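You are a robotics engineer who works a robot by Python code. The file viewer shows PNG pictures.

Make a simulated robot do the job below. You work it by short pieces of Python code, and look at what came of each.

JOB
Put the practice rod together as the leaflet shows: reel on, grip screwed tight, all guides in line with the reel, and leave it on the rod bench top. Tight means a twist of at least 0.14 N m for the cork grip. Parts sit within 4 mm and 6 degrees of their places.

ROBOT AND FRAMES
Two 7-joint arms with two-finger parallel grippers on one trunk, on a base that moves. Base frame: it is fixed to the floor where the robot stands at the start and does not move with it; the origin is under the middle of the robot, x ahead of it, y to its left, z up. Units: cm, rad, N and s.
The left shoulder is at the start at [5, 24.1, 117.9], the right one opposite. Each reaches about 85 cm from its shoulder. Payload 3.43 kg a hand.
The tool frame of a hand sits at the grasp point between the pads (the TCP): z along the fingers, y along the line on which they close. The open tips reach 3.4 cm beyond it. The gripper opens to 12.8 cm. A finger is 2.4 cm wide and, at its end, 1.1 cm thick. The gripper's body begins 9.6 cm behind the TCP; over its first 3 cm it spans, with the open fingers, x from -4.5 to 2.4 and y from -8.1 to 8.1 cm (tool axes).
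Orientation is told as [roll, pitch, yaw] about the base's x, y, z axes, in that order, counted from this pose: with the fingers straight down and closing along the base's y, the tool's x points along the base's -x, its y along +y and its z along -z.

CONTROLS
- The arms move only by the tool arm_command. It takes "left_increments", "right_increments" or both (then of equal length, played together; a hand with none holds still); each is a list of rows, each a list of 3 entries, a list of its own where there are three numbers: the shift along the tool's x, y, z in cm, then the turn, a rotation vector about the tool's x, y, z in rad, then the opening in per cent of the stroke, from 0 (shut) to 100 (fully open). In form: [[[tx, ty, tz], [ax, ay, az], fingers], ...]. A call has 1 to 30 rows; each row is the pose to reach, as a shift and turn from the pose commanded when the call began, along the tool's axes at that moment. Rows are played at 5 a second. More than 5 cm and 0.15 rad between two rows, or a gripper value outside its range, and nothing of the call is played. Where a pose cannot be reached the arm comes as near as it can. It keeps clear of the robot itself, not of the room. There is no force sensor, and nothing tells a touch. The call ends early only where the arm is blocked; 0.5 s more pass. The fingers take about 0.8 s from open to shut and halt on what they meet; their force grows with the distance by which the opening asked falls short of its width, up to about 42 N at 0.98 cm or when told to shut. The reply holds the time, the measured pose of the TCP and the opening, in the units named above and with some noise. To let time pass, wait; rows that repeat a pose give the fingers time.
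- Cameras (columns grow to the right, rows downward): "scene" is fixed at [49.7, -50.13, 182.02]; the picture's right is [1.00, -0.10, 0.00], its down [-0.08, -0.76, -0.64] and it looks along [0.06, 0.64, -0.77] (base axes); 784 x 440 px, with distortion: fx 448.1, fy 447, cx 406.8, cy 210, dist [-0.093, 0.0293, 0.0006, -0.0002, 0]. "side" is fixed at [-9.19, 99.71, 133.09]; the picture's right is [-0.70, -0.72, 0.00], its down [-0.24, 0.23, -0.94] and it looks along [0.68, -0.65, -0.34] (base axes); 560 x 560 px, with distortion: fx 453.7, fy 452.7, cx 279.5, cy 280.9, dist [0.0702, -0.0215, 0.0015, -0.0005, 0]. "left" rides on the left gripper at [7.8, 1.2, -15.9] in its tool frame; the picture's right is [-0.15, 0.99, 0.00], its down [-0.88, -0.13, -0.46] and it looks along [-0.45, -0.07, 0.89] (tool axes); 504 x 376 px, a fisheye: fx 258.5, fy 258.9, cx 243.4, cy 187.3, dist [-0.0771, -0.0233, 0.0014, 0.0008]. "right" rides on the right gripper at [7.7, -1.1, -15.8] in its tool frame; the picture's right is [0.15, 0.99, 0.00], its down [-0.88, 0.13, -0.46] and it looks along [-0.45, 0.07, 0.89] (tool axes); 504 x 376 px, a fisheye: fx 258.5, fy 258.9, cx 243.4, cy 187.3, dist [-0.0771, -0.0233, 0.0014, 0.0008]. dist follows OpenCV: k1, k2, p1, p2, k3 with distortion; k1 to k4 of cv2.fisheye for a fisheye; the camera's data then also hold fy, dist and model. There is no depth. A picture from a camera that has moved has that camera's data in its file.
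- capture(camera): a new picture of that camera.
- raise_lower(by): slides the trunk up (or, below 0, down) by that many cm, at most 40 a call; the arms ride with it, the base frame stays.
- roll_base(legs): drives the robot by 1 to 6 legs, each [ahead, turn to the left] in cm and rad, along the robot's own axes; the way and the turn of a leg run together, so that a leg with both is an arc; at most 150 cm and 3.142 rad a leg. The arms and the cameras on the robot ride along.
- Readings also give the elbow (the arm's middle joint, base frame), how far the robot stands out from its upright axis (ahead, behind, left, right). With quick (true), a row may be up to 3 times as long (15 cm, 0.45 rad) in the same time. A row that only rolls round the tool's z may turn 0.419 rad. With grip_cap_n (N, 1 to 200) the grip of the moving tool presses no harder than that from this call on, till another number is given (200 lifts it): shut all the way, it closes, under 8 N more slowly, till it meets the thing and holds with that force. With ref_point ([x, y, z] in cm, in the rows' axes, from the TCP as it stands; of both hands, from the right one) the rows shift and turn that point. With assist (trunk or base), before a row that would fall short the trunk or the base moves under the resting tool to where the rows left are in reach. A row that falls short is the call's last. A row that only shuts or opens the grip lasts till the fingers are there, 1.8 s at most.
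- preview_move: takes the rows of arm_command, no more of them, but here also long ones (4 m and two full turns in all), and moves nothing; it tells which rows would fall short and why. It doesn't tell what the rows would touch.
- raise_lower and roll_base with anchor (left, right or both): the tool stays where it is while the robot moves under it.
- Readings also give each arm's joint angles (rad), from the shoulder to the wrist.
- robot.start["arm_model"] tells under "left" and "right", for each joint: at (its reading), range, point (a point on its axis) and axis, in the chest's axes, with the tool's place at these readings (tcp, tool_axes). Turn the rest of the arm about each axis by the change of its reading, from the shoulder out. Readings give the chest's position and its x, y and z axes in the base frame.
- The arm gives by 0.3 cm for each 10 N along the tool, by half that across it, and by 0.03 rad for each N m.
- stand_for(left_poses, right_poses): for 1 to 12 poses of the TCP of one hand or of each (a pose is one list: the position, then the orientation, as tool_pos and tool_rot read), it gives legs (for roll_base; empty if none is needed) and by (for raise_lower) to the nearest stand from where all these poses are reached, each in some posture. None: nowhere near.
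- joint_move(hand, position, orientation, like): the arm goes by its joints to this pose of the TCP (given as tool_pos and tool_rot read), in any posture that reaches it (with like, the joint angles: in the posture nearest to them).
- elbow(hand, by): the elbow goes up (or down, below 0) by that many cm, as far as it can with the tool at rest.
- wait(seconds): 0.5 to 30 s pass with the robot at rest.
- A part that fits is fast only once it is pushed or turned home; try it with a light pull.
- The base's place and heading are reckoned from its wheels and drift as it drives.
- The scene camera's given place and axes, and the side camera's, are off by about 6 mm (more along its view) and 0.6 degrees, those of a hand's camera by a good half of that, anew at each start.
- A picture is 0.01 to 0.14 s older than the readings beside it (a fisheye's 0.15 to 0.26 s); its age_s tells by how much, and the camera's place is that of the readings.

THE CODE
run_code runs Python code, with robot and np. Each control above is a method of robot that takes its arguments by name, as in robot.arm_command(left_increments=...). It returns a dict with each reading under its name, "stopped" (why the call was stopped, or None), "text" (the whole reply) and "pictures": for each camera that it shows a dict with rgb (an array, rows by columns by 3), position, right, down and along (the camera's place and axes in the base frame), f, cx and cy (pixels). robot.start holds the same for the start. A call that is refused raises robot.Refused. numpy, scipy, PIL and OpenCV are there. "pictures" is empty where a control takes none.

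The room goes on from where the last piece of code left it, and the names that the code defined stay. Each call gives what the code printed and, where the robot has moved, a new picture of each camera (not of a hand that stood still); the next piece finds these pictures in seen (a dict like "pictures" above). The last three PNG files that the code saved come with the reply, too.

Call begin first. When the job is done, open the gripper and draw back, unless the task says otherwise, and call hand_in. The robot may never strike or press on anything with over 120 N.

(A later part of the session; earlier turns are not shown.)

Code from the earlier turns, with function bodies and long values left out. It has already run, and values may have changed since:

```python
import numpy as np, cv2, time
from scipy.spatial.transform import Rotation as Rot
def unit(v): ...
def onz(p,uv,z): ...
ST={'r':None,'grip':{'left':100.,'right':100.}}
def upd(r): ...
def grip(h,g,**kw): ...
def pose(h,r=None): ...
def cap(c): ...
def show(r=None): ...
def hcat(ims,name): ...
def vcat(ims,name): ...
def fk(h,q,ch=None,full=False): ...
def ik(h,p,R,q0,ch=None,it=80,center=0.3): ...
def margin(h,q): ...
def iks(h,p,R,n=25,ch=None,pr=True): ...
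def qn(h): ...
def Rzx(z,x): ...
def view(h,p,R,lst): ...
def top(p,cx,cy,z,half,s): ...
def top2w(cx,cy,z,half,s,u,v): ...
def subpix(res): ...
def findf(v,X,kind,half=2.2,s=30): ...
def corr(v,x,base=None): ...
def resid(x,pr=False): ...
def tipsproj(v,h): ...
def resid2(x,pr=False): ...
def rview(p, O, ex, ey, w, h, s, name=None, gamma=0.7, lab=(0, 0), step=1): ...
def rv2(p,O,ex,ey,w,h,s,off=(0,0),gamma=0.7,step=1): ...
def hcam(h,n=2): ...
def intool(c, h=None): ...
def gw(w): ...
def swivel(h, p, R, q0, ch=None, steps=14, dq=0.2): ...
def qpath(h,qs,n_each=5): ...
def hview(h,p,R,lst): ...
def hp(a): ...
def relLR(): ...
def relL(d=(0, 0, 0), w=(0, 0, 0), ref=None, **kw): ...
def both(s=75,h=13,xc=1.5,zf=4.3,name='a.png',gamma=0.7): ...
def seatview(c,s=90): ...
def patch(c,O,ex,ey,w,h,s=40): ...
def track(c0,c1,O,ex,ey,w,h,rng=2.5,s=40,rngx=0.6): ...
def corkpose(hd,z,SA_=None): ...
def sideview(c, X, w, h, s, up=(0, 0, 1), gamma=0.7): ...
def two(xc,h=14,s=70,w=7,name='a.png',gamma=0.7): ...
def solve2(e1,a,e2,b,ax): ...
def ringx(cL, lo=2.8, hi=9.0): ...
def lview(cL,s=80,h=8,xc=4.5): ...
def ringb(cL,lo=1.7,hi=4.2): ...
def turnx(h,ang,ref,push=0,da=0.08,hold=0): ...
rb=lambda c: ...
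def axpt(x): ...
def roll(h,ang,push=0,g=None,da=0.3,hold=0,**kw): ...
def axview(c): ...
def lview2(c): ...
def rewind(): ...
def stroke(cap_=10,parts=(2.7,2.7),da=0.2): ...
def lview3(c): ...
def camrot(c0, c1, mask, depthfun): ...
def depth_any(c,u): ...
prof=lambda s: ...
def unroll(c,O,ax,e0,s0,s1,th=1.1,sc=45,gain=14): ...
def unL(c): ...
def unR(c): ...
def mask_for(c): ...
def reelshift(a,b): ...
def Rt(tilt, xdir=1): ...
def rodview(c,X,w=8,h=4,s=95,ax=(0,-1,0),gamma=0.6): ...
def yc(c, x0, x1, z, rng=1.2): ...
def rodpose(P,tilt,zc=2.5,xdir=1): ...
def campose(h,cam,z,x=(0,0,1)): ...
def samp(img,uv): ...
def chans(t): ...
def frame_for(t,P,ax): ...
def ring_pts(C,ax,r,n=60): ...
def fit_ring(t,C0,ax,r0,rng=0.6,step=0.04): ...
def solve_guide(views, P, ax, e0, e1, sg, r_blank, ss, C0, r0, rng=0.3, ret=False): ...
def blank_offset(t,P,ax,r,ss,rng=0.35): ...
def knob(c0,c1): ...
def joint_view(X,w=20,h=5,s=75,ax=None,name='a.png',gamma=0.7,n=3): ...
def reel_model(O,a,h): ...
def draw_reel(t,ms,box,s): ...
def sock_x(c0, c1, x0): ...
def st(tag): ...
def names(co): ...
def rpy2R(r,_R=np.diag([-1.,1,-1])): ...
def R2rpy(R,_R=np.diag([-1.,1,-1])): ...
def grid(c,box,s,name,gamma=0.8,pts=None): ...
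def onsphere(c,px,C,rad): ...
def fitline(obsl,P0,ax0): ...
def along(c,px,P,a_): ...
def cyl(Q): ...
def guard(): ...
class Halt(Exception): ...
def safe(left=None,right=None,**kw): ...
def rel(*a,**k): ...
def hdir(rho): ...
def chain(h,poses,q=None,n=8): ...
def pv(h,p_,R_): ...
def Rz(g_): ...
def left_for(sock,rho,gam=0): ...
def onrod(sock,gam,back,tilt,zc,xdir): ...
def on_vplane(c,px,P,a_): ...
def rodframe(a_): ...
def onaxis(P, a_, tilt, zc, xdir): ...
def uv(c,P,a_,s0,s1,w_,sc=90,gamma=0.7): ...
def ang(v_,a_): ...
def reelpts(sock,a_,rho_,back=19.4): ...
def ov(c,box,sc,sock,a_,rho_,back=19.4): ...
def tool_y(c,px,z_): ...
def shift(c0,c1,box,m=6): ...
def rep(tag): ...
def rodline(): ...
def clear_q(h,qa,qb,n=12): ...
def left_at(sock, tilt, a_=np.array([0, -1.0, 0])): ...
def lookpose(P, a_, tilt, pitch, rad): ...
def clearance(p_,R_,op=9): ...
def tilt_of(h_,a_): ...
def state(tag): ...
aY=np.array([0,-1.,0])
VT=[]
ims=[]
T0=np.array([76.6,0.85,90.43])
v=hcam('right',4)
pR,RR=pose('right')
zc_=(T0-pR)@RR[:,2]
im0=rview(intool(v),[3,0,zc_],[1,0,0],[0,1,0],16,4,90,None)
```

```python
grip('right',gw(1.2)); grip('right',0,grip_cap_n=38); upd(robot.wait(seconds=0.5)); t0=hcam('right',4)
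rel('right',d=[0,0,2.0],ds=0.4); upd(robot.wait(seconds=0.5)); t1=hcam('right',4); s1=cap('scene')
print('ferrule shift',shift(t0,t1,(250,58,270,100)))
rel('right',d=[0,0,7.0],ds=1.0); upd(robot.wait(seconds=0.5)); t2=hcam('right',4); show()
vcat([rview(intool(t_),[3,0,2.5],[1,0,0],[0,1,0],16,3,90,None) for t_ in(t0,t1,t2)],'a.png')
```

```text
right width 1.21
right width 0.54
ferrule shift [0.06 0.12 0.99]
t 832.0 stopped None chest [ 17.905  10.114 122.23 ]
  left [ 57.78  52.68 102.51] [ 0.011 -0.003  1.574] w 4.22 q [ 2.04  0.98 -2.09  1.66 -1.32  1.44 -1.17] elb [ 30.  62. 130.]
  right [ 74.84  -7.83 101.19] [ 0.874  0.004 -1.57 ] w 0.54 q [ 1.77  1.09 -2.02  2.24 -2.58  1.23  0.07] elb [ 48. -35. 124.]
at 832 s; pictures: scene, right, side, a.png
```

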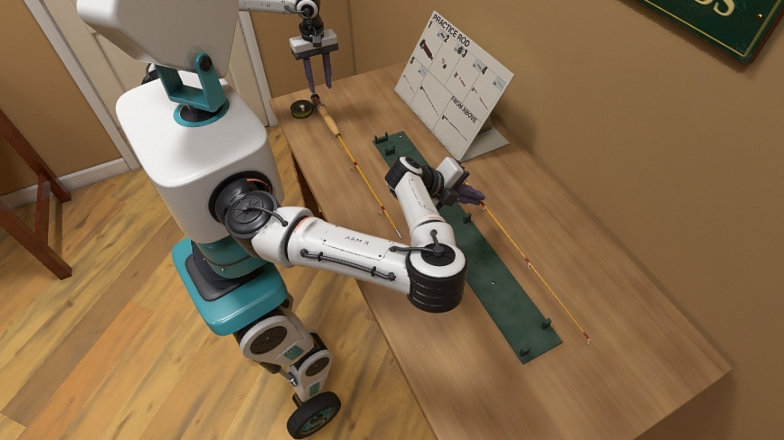

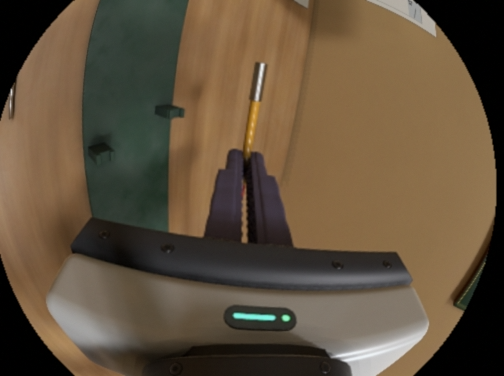

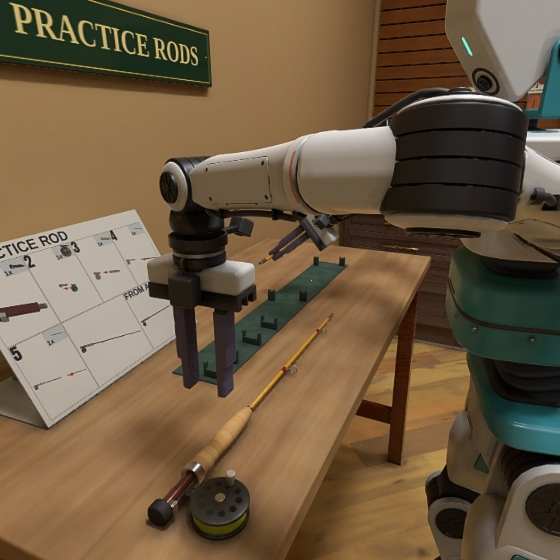

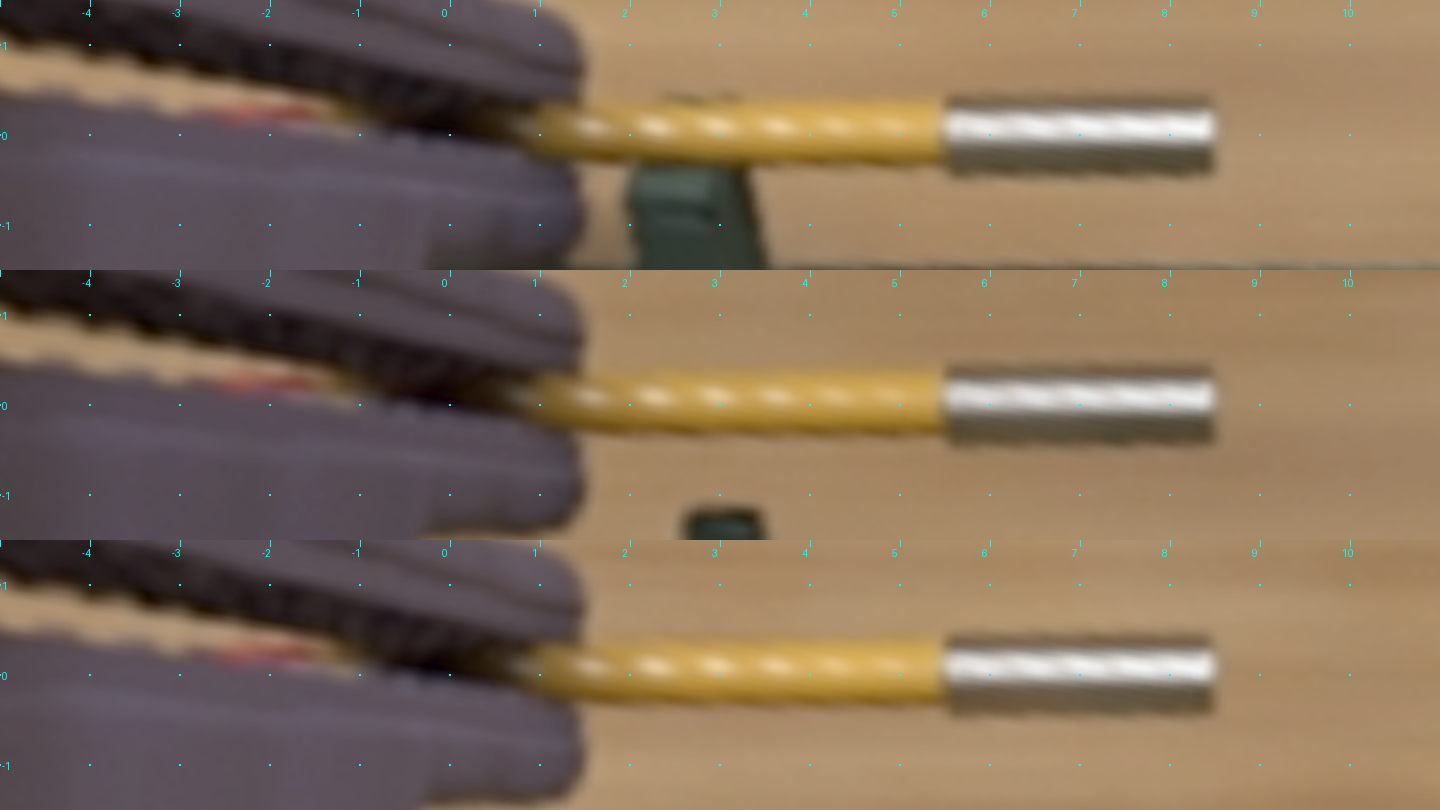

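```python
def tip_at(mouth,tilt,a_=np.array([0,-1.,0])): return onaxis(np.array(mouth,float)+a_*8.5,a_,tilt,2.5,1)
M0=np.array([66,12,106.])
wayR=[tip_at([74,3,104],-0.45),tip_at([69,8,106],0.1),tip_at(M0,np.radians(36))]
chain('right',wayR)
wayL=[(np.array([62,42,108.]),Rt(-0.5,-1)),onaxis(M0-aY*18,aY,np.radians(-78),-1.5,-1),onaxis(M0+aY*2.2,aY,np.radians(-78),-1.5,-1),onaxis(M0+aY*2.2,aY,np.radians(-88),-1.5,-1)]
chain('left',wayL)
for w_ in wayR: safe(right=w_,ds=1.5,da=0.07)
upd(robot.wait(seconds=0.5)); t3=hcam('right',3); print('ferrule shift',shift(t2,t3,(250,58,270,100))); show()
```

```text
right [ 1.97  0.96 -1.88  2.01 -1.79  1.35 -0.3 ] err 0.00 elbow [ 50. -33. 129.] wrist [ 63.  -5. 128.]
   right [ 1.93  0.68 -1.79  1.54 -1.21  1.64 -0.53] err 0.00 elbow [ 55. -25. 131.] wrist [ 72.  -0. 132.]
   right [ 1.75  0.36 -1.78  0.93 -0.89  2.   -0.72] err 0.00 elbow [ 58. -16. 127.] wrist [ 81.   4. 127.]
   left [ 2.14  0.99 -2.02  2.09 -1.68  1.13 -0.65] err 0.00 elbow [ 29.  62. 132.] wrist [ 51.  42. 129.]
   left [ 2.15  0.13 -2.57  2.29 -2.86  1.43  1.11] err 0.17 elbow [ 44.  43. 138.] wrist [ 44.  27. 112.]
   left [ 2.08 -0.37 -2.29  1.93 -2.57  1.49  0.97] err 0.00 elbow [ 45.  27. 135.] wrist [ 44.  10. 111.]
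   left [ 1.95 -0.4  -2.35  1.88 -2.73  1.69  0.99] err 0.00 elbow [ 47.  27. 131.] wrist [ 44.  10. 107.]
ferrule shift [-4.23 -0.7   0.67]
t 838.5 stopped None chest [ 17.916  10.142 122.37 ]
  left [ 57.79  52.69 102.51] [ 0.011 -0.003  1.574] w 4.22 q [ 2.04  0.98 -2.09  1.66 -1.32  1.44 -1.17] elb [ 30.  63. 130.]
  right [ 67.55   3.49 108.16] [-0.63   0.001 -1.572] w 0.54 q [ 1.76  0.35 -1.8   0.92 -0.87  2.   -0.73] elb [ 58. -15. 127.]
at 839 s; pictures: scene, right, side
```

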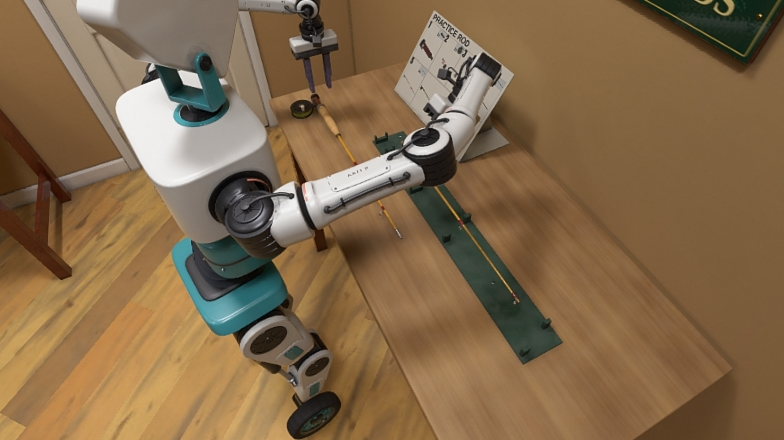

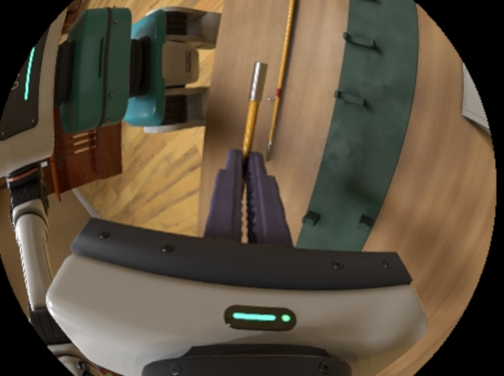

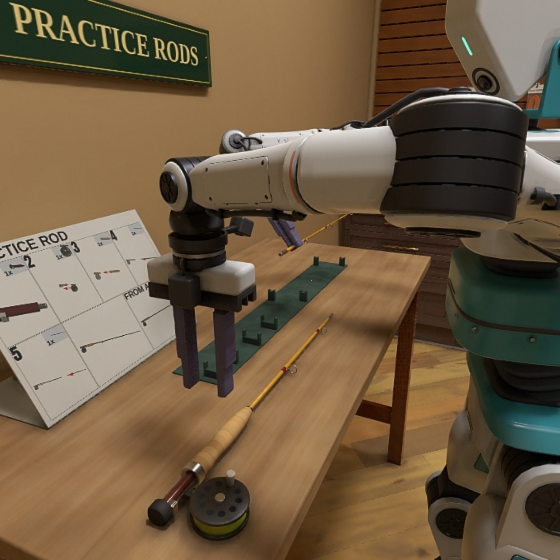

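```python
grip('left',gw(7))
pR,RR=pose('right'); M0=pR+RR@np.array([8.5,0,2.5]); aT=-RR[:,0]; print(M0,aT)
safe(left=(np.array([62,42,108.]),Rt(-0.5,-1)),ds=2,da=0.08)
safe(left=onaxis(M0-aT*16,aT,np.radians(-66),-1.5,-1),ds=2,da=0.08)
safe(left=onaxis(M0-aT*5,aT,np.radians(-72),-1.5,-1),ds=1.5,da=0.08); upd(robot.wait(seconds=0.5)); show()
v=hcam('left',3); im,d_,e_=uv(v,M0,aT,-6,10,5,80); im.save('a.png')
```

```text
left width 7.01
[ 66.107  11.991 106.148] [-0.004 -1.    -0.001]
off left [ 0.291 -0.117  0.31 ] 0.003
t 846.3 stopped None chest [ 17.902  10.244 122.29 ]
  left [ 67.83  16.9  106.01] [-1.259  0.001  1.566] w 7.01 q [ 1.84  0.1  -2.11  2.1  -2.82  1.53  0.59] elb [ 47.  42. 129.]
  right [ 67.5    3.48 108.18] [-0.63   0.001 -1.575] w 0.54 q [ 1.76  0.36 -1.8   0.92 -0.87  2.   -0.73] elb [ 58. -15. 128.]
at 846 s; pictures: scene, left, side, a.png
```

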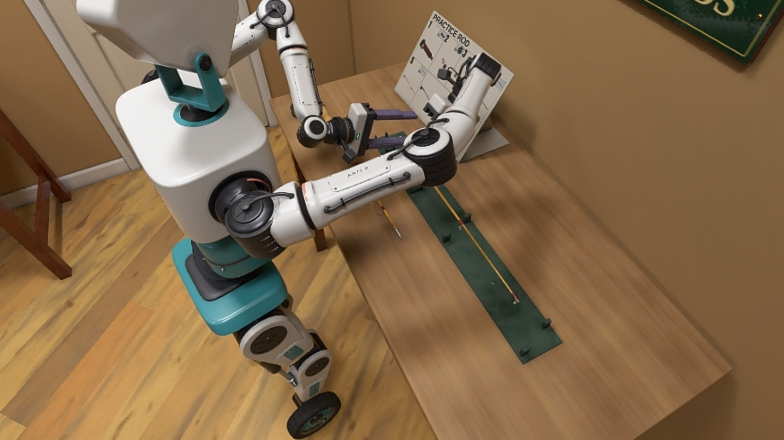

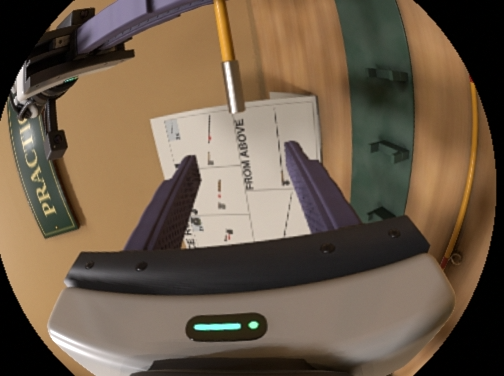

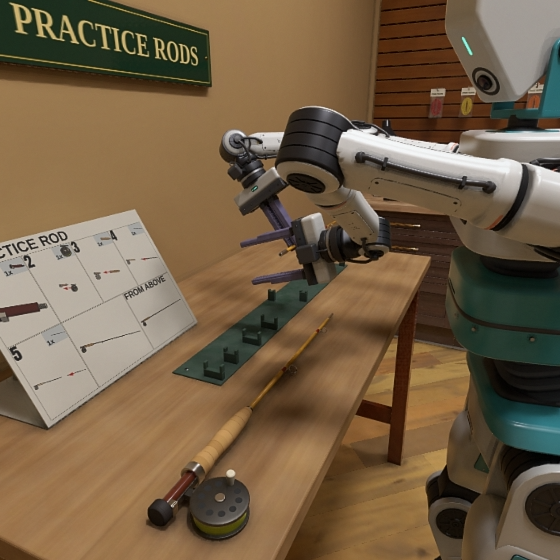

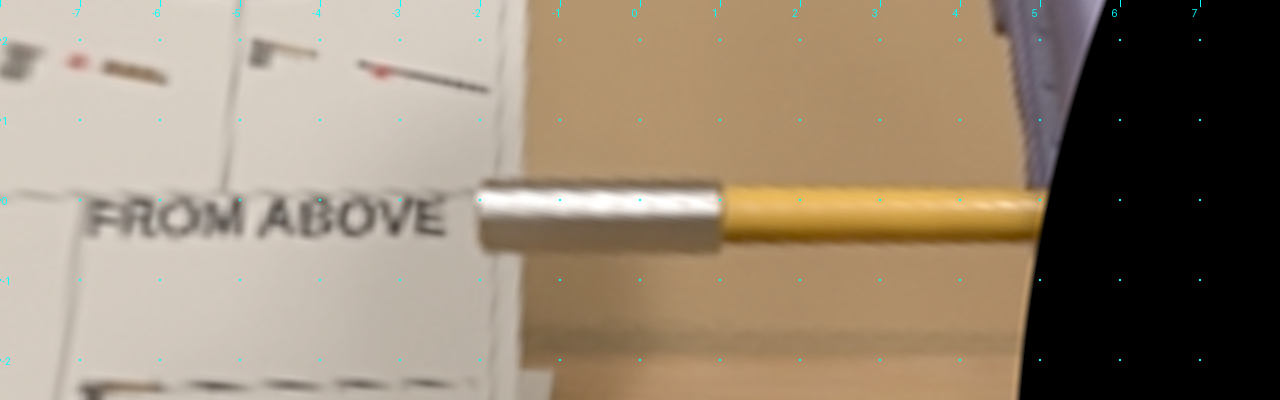

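```python
M1=M0+0.2*pose('right')[1][:,2]
VG=[]
for t_ in(-68,-78,-88):
    try: safe(left=onaxis(M1+aT*3.0,aT,np.radians(t_),-1.5,-1),ds=1.2,da=0.07)
    except Halt as e_:
        print('halt',e_)
        if 'reach' in str(e_): continue
        raise
    upd(robot.wait(seconds=0.5)); VG.append(hcam('left',6))
show(); ims=[]
for v in VG:
    im,d_,e_=uv(v,M1,aT,9.8,13.8,3,130,0.7); ims.append(im); print('to camera',ang(-d_,aT).round(2),'D',((M1-v['position'])@d_).round(2),e_,'tiltR',((ang(v['poses']['right'][1][:,2],aT)+180)%360-180).round(2))
hcat(ims,'a.png')
```

```text
off left [-0.151  0.286 -0.182] 0.004
t 851.7 stopped None chest [ 17.8    10.177 122.18 ]
  left [ 67.64   9.06 105.99] [-1.533 -0.005  1.574] w 7.01 q [ 1.82 -0.31 -2.26  1.86 -2.86  1.74  0.81] elb [ 48.  30. 128.]
  right [ 67.5    3.48 108.18] [-0.63   0.001 -1.572] w 0.54 q [ 1.76  0.36 -1.8   0.92 -0.87  2.   -0.73] elb [ 58. -15. 127.]
to camera 106.25 D 14.7 [ 0.28  -0.002  0.96 ] tiltR 36.1
to camera 97.68 D 14.52 [ 0.134 -0.001  0.991] tiltR 36.1
to camera 87.46 D 14.32 [-0.044 -0.001  0.999] tiltR 36.1
at 852 s; pictures: scene, left, side, a.png
```

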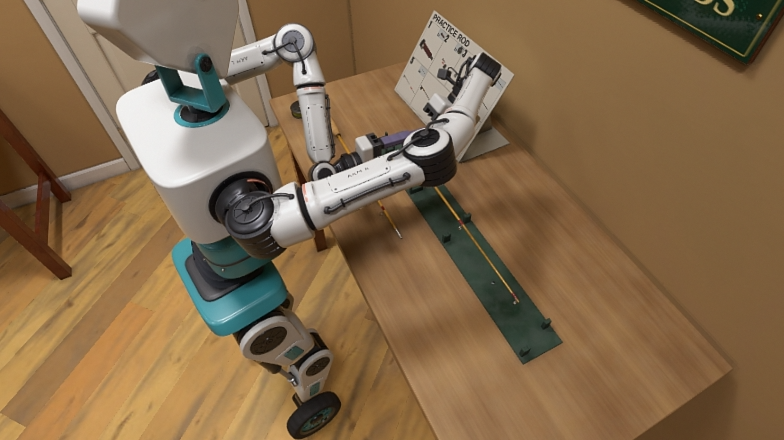

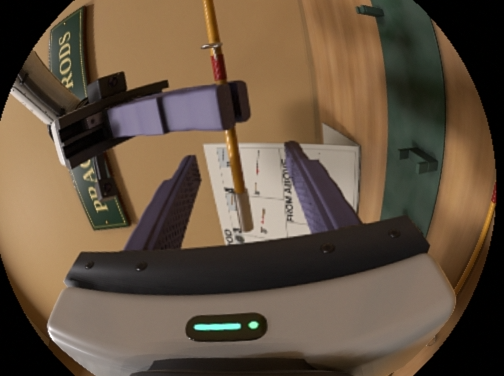

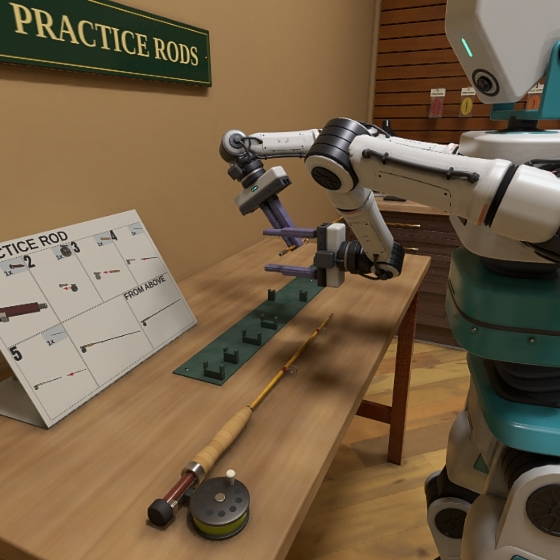

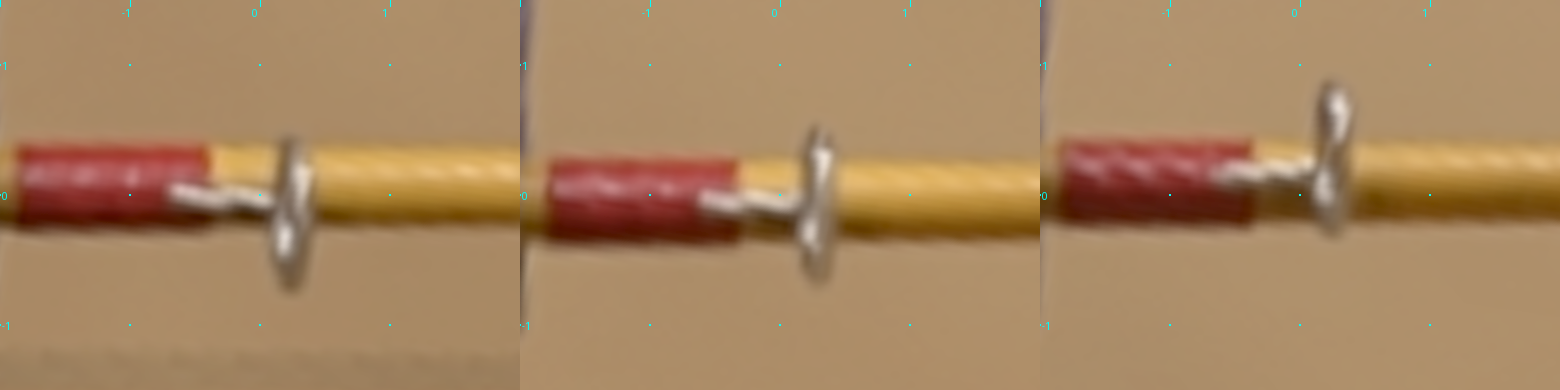

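```python
DGT=60.3
safe(left=onaxis(M1+aT*3.0,aT,np.radians(-74),-1.5,-1),ds=1.2,da=0.07)
safe(left=onaxis(M1-aT*12,aT,np.radians(-66),-1.5,-1),ds=1.5,da=0.07)
safe(left=(np.array([61,30,106.]),Rt(-0.5,-1)),ds=2,da=0.08)
w_=onaxis(np.array([58,-9-8.5,100.]),aY,np.radians(29.2),2.7,1); chain('right',[w_,onaxis(np.array([58,-3-5.5,90.4]),aY,np.radians(29.2),2.7,1)])
safe(right=w_,ds=1.5,da=0.07)
chain('left',[onaxis([57.5,4,88.5],aY,np.radians(-18),9,-1),onaxis([57.5,4,88.5],aY,np.radians(-18),2.7,-1)])
safe(left=onaxis([57.5,6,88.5],aY,np.radians(-18),8,-1),ds=2,da=0.08); upd(robot.wait(seconds=0.6)); show()
vl=hcam('left',4); vr=hcam('right',4)
E0=np.array([57.5,-3,88.5]); ims=[]
for v in(vl,vr):
    im,d_,e_=uv(v,E0,aY,-16,3,4,75); ims.append(im); print(e_,(E0-v['position'])@d_)
vcat(ims,'a.png')
```

```text
right [ 1.84  1.12 -1.89  1.68 -1.12  1.85 -0.8 ] err 0.00 elbow [ 47. -36. 126.] wrist [ 71. -17. 123.]
   right [ 1.63  0.88 -1.94  1.65 -1.15  1.57 -0.68] err 0.00 elbow [ 53. -31. 123.] wrist [ 71.  -8. 113.]
   left [ 2.04 -0.28 -1.97  1.73 -1.5   1.05  0.21] err 0.00 elbow [ 46.  30. 135.] wrist [ 47.   4. 120.]
   left [ 1.92 -0.34 -2.11  1.63 -1.59  0.96  0.21] err 0.00 elbow [ 47.  28. 131.] wrist [ 49.   4. 114.]
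t 865.5 stopped None chest [ 17.893  10.194 122.23 ]
  left [54.75  6.04 96.02] [-0.318  0.002  1.572] w 7.01 q [ 2.02 -0.23 -2.01  1.79 -1.56  1.03  0.24] elb [ 47.  31. 135.]
  right [ 59.57 -17.47 102.25] [-0.511  0.006 -1.57 ] w 0.54 q [ 1.89  1.11 -1.97  1.67 -1.09  1.82 -0.82] elb [ 48. -36. 126.]
[0.928 0.    0.372] 23.96211950508423
[ 0.954  0.    -0.299] 30.228194563404408
at 865 s; pictures: scene, right, left, side, a.png
```

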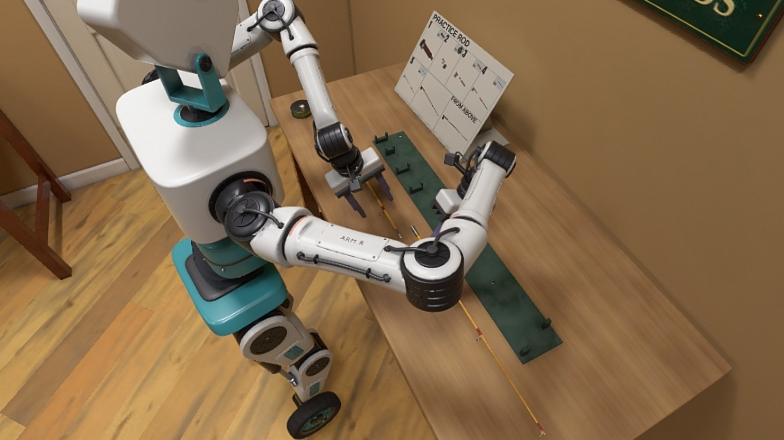

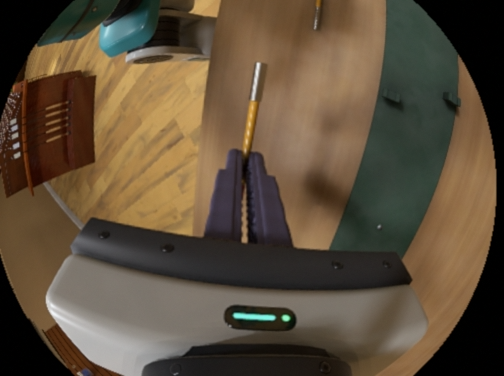

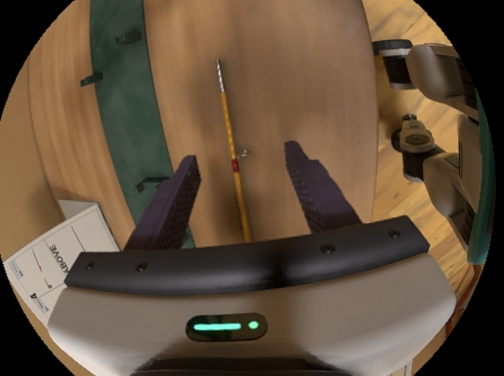

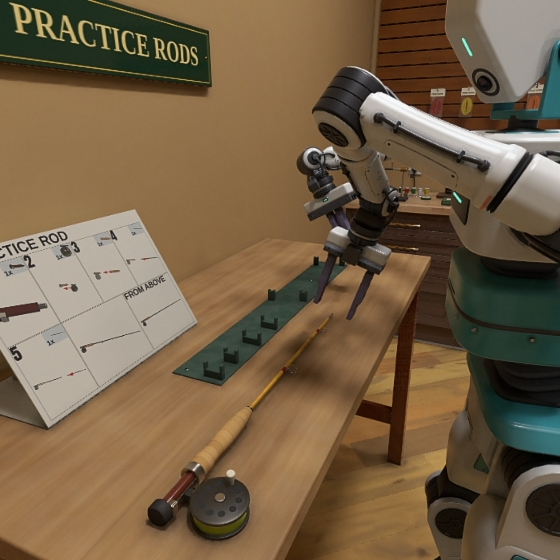

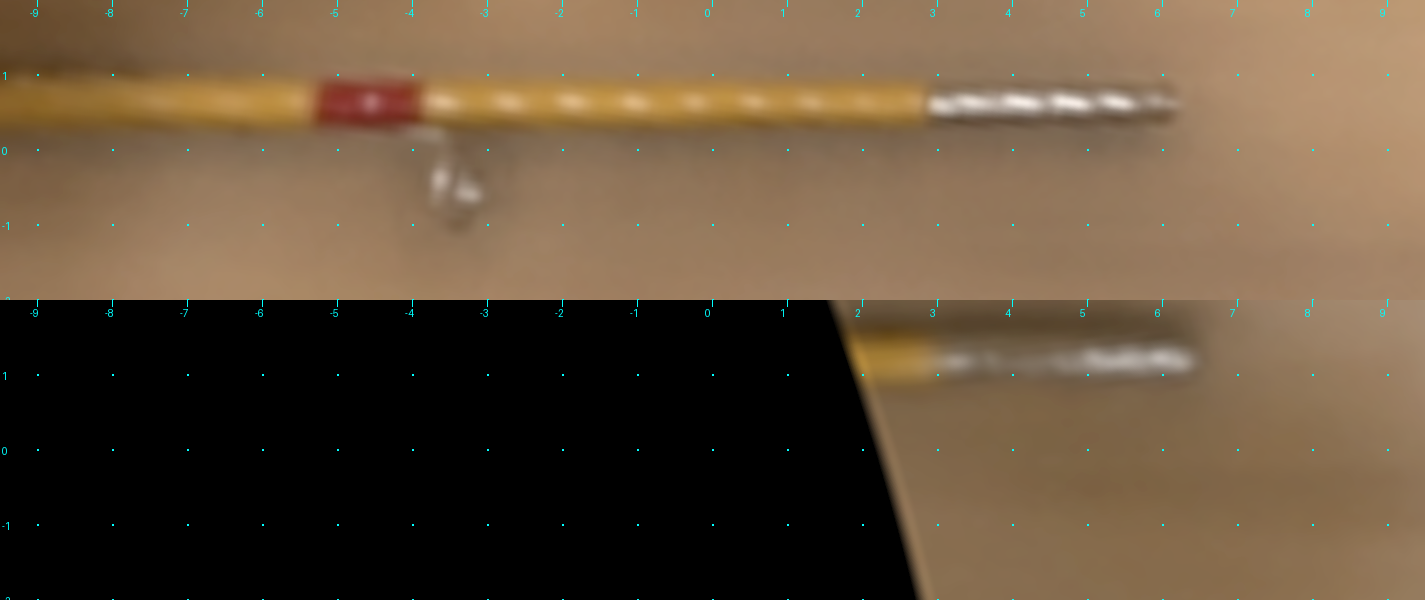

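```python
E0=E0+solve2(np.array([0.928,0,0.372]),0.62,np.array([0.954,0,-0.299]),1.19,[0,1,0])+np.array([0,0.25,0]); print(E0)
aE=unit(np.array([0.003,-1,-0.013])); Gp=E0-aE*7.0
grip('left',gw(2.0))
safe(left=onaxis(Gp,aE,0,7,-1),ds=1.2,da=0.07)
safe(left=onaxis(Gp,aE,0,3.9,-1),ds=0.8); upd(robot.wait(seconds=0.6)); show()
v=hcam('left',4); pL,RL=pose('left'); zc_=(Gp-pL)@RL[:,2]; print(zc_)
rview(intool(v),[3,0,zc_],[1,0,0],[0,1,0],16,4,90,'a.png')
```

```text
[58.493 -2.75  87.689]
left width 2.0
off left [ 0.18   0.129 -0.36 ] 0.006
t 870.2 stopped None chest [ 17.897  10.203 122.23 ]
  left [58.64  4.33 91.36] [-0.005 -0.012  1.572] w 2.0 q [ 1.73 -0.29 -2.    1.27 -1.27  1.18 -0.3 ] elb [ 48.  30. 126.]
  right [ 59.57 -17.47 102.25] [-0.511  0.006 -1.57 ] w 0.54 q [ 1.89  1.11 -1.97  1.67 -1.09  1.82 -0.82] elb [ 48. -36. 126.]
3.5778649835928396
at 870 s; pictures: scene, left, side, a.png
```

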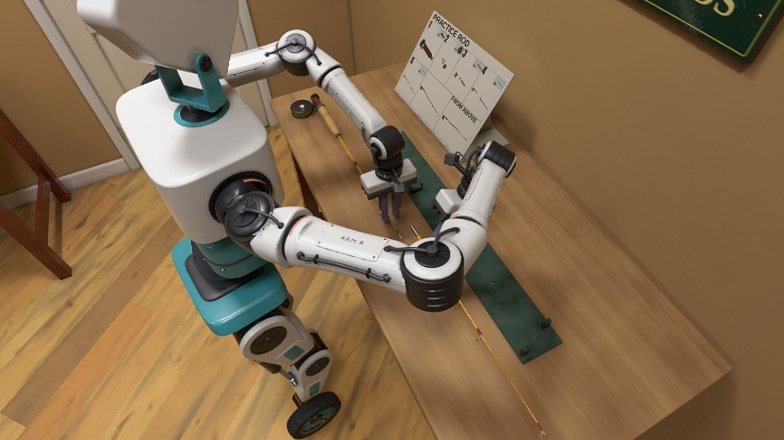

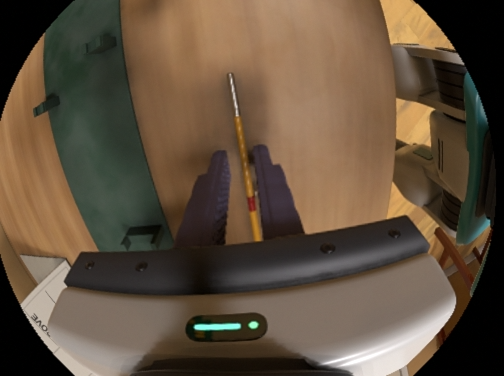

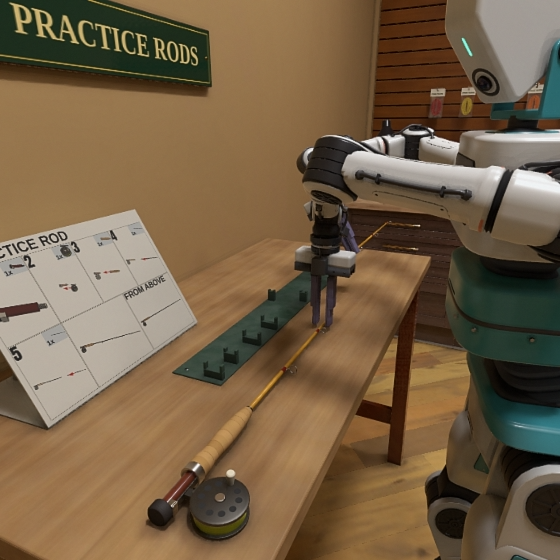

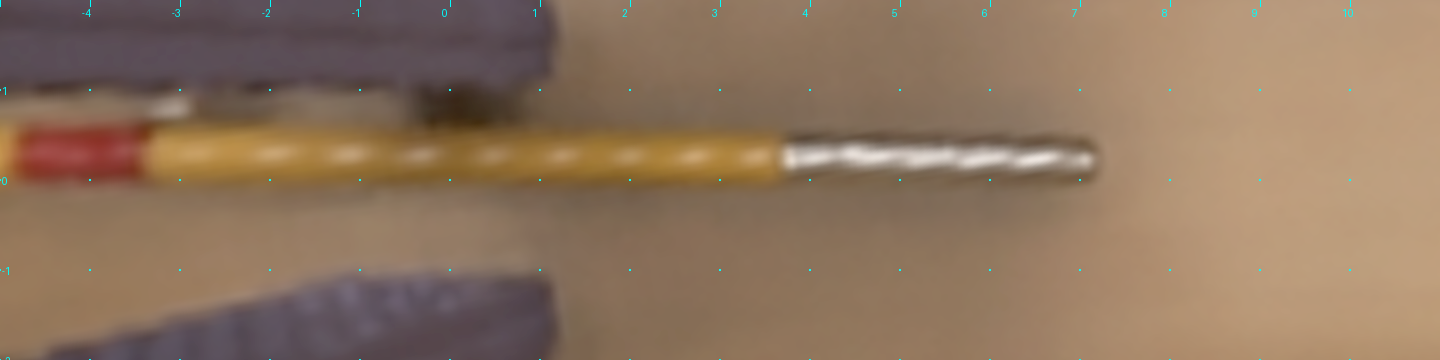

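```python
rel('left',d=[0,0.27,0.45],base=False,ds=0.3); upd(robot.wait(seconds=0.5)); lp=hcam('left',3); print(pose('left')[0])
for i in range(3):
    rel('left',d=[0,0,-0.15],ds=0.08); upd(robot.wait(seconds=0.5)); l_=hcam('left',3)
    print(pose('left')[0],'cradle',shift(lp,l_,(118,215,165,245)),shift(lp,l_,(80,28,120,58)))
    if pose('left')[0][2]<90.56: break
pL,RL=pose('left'); zc_=(Gp-pL)@RL[:,2]; print(zc_)
rview(intool(l_),[3,0,zc_],[1,0,0],[0,1,0],16,4,90,'a.png'); sb=cap('side')
```

```text
[58.55   4.421 91.1  ]
[58.563  4.427 91.11 ] cradle [ 0.12 -0.05  1.  ] [ 0.16 -0.05  1.  ]
[58.361  4.323 90.81 ] cradle [-0.32  0.85  0.99] [-0.76 -0.09  0.99]
[58.383  4.379 90.71 ] cradle [-0.79  1.75  0.99] [-1.53 -0.15  0.99]
2.928639366158268
at 875 s; pictures: scene, left, side, a.png
```

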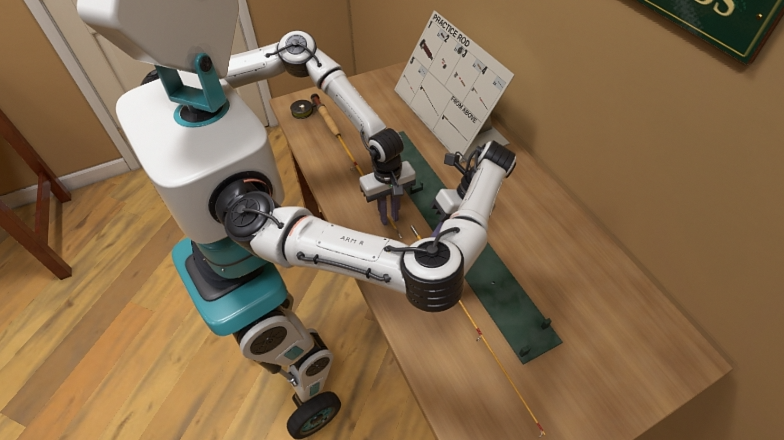

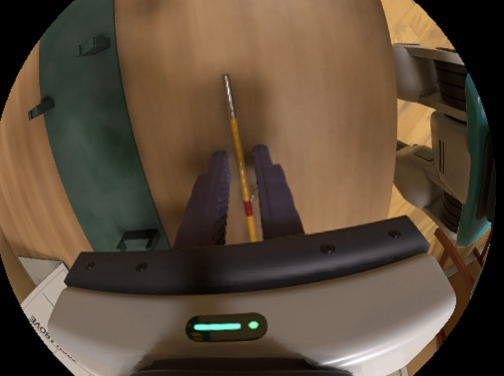

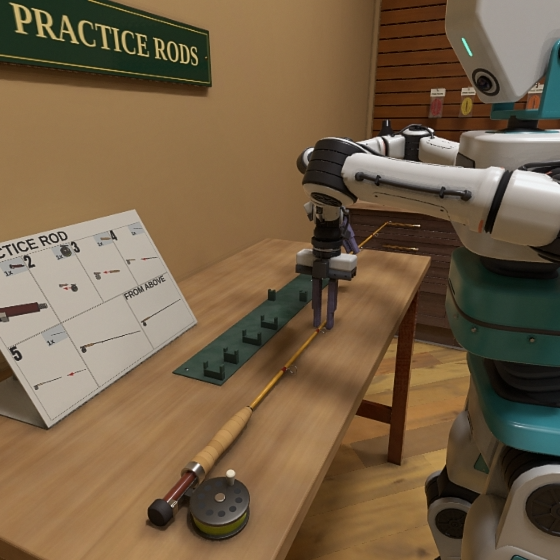

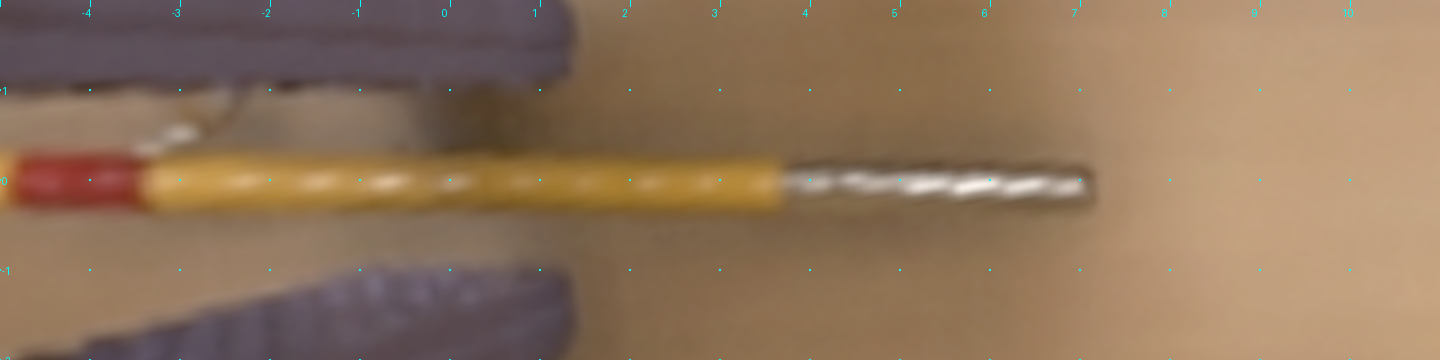

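```python
rel('left',d=[0,0,-0.2],ds=0.07); upd(robot.wait(seconds=0.5)); l_2=hcam('left',3); print(pose('left')[0],shift(l_,l_2,(118,215,165,245)))
grip('left',gw(1.1)); grip('left',0,grip_cap_n=6); upd(robot.wait(seconds=0.8)); k0=hcam('left',3)
def cap_avg(name,n=4):
    cs=[cap(name) for _ in range(n)]; c=dict(cs[0]); c['rgb']=np.mean([np.asarray(q_['rgb'],float) for q_ in cs],0).round().astype(np.uint8); return c
sb=cap_avg('side')
Pv=np.array([58.1,64.8,87.05]); pL,RL=pose('left'); th=-2.6/60.5; Rm=Rot.from_rotvec([th,0,0]).as_matrix(); print(Rm@(pL-Pv)+Pv-pL)
rel('left',d=Rm@(pL-Pv)+Pv-pL,w=[th,0,0],ds=0.3); upd(robot.wait(seconds=0.6)); k1=hcam('left',3); sa=cap_avg('side'); show()
print('ferrule',shift(k0,k1,(218,68,242,120)),'reel',shift(sb,sa,(192,470,250,535)),'cap',shift(sb,sa,(145,495,176,528)))
vcat([rview(intool(k_),[3,0,2.8],[1,0,0],[0,1,0],12,3,110,None) for k_ in(k0,k1)],'a.png')
hcat([grid(s_,(135,440,265,550),5.5,None) for s_ in(sb,sa)],'b.png')
```

```text
[58.49   4.295 90.45 ] [-0.05  1.98  1.  ]
left width 1.13
left width 0.52
[0.    0.202 2.596]
t 882.2 stopped None chest [ 17.914  10.111 121.95 ]
  left [58.49  4.63 93.14] [-0.001  0.026  1.577] w 0.52 q [ 1.78 -0.24 -1.98  1.34 -1.24  1.16 -0.29] elb [ 49.  31. 128.]
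  right [ 59.57 -17.47 102.25] [-0.511  0.006 -1.57 ] w 0.54 q [ 1.89  1.11 -1.97  1.67 -1.09  1.83 -0.82] elb [ 48. -36. 126.]
ferrule [0.01 0.2  0.84] reel [-0.83  1.22  0.94] cap [-1.09  1.75  0.98]
at 882 s; pictures: scene, left, side, a.png, b.png
```

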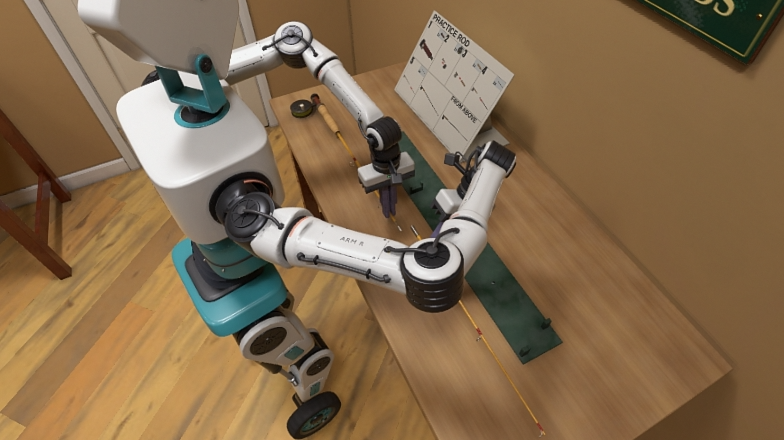

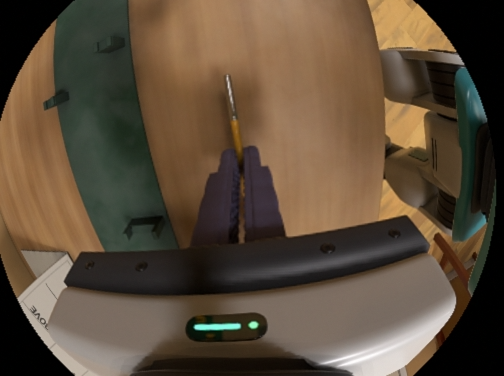

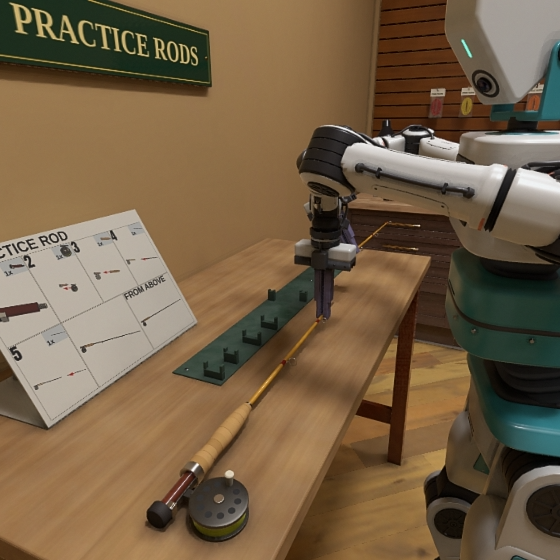

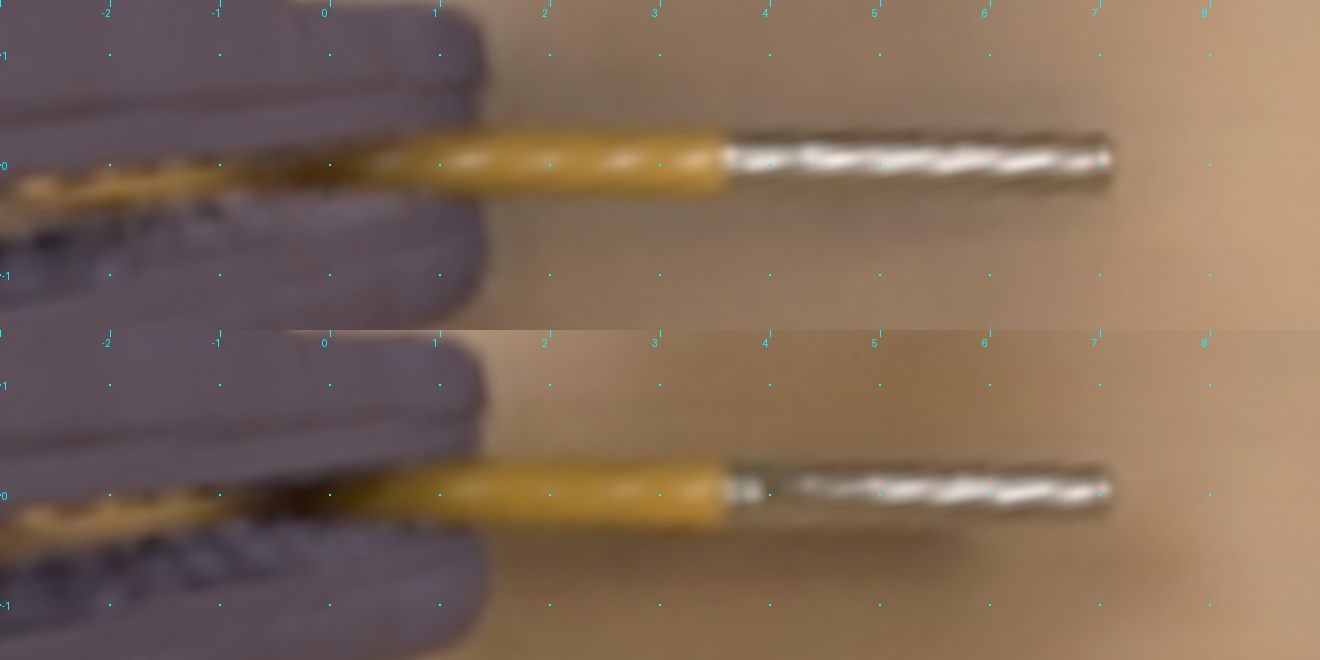

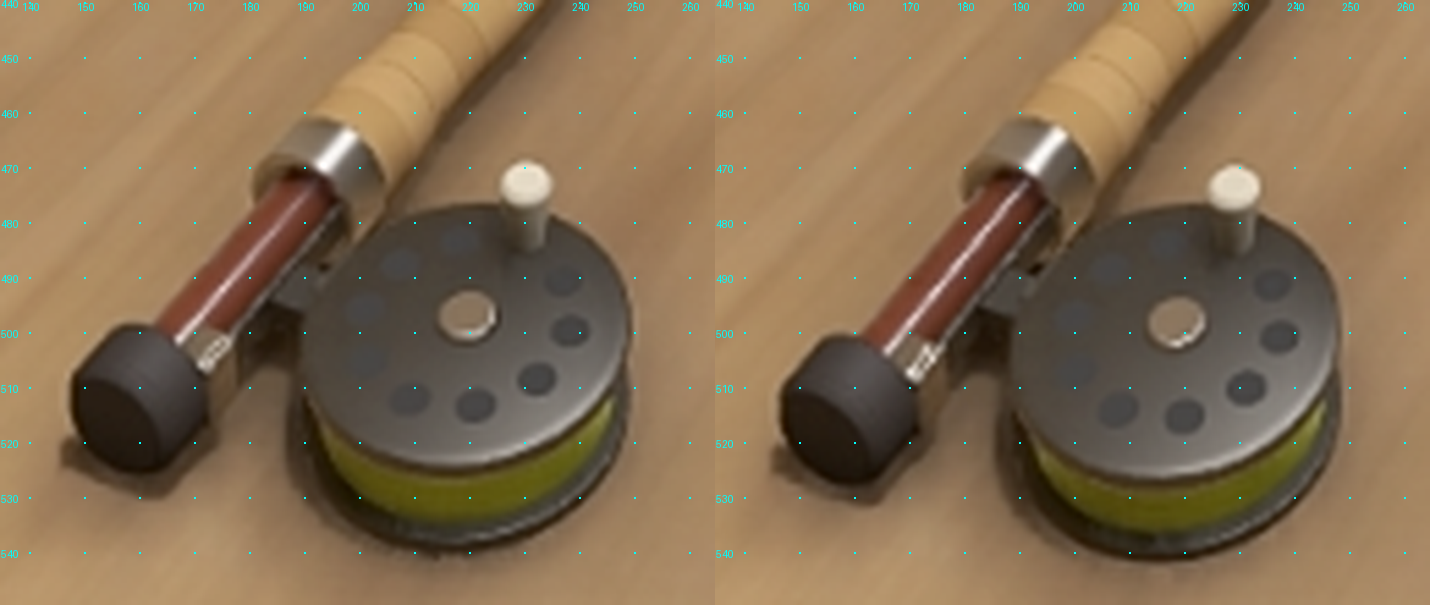

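```python
for i in range(2):
    guard(); r_=turnx('left',0.19,[0,0,2.7],da=0.04); assert r_ is not None and not r_['stopped']
    k2=hcam('left',3); s2=cap_avg('side')
    print('ferrule',shift(k1,k2,(218,68,242,120)),'reel',shift(sa,s2,(192,470,250,535)),'cap',shift(sa,s2,(145,495,176,528)),'w',ST['r']['left_grip_width'])
show()
vcat([rview(intool(k_),[3,0,2.8],[1,0,0],[0,1,0],12,3,110,None) for k_ in(k1,k2)],'a.png')
hcat([grid(s_,(135,440,265,550),5.5,None) for s_ in(sa,s2)],'b.png')
```

```text
ferrule [-0.08  2.61  0.76] reel [ 0.28 -0.65  0.99] cap [ 0.29 -0.53  0.98] w 0.56
ferrule [-0.18  2.07  0.7 ] reel [ 0.25 -0.83  0.99] cap [ 0.45 -0.83  0.98] w 0.51
t 886.1 stopped None chest [ 17.874  10.062 122.12 ]
  left [57.33  4.52 92.93] [-0.385  0.036  1.574] w 0.51 q [ 1.87 -0.25 -2.03  1.7  -1.76  1.05  0.29] elb [ 48.  31. 130.]
  right [ 59.58 -17.48 102.28] [-0.511  0.006 -1.57 ] w 0.54 q [ 1.89  1.11 -1.97  1.67 -1.09  1.83 -0.82] elb [ 48. -36. 126.]
at 886 s; pictures: scene, left, side, a.png, b.png
```

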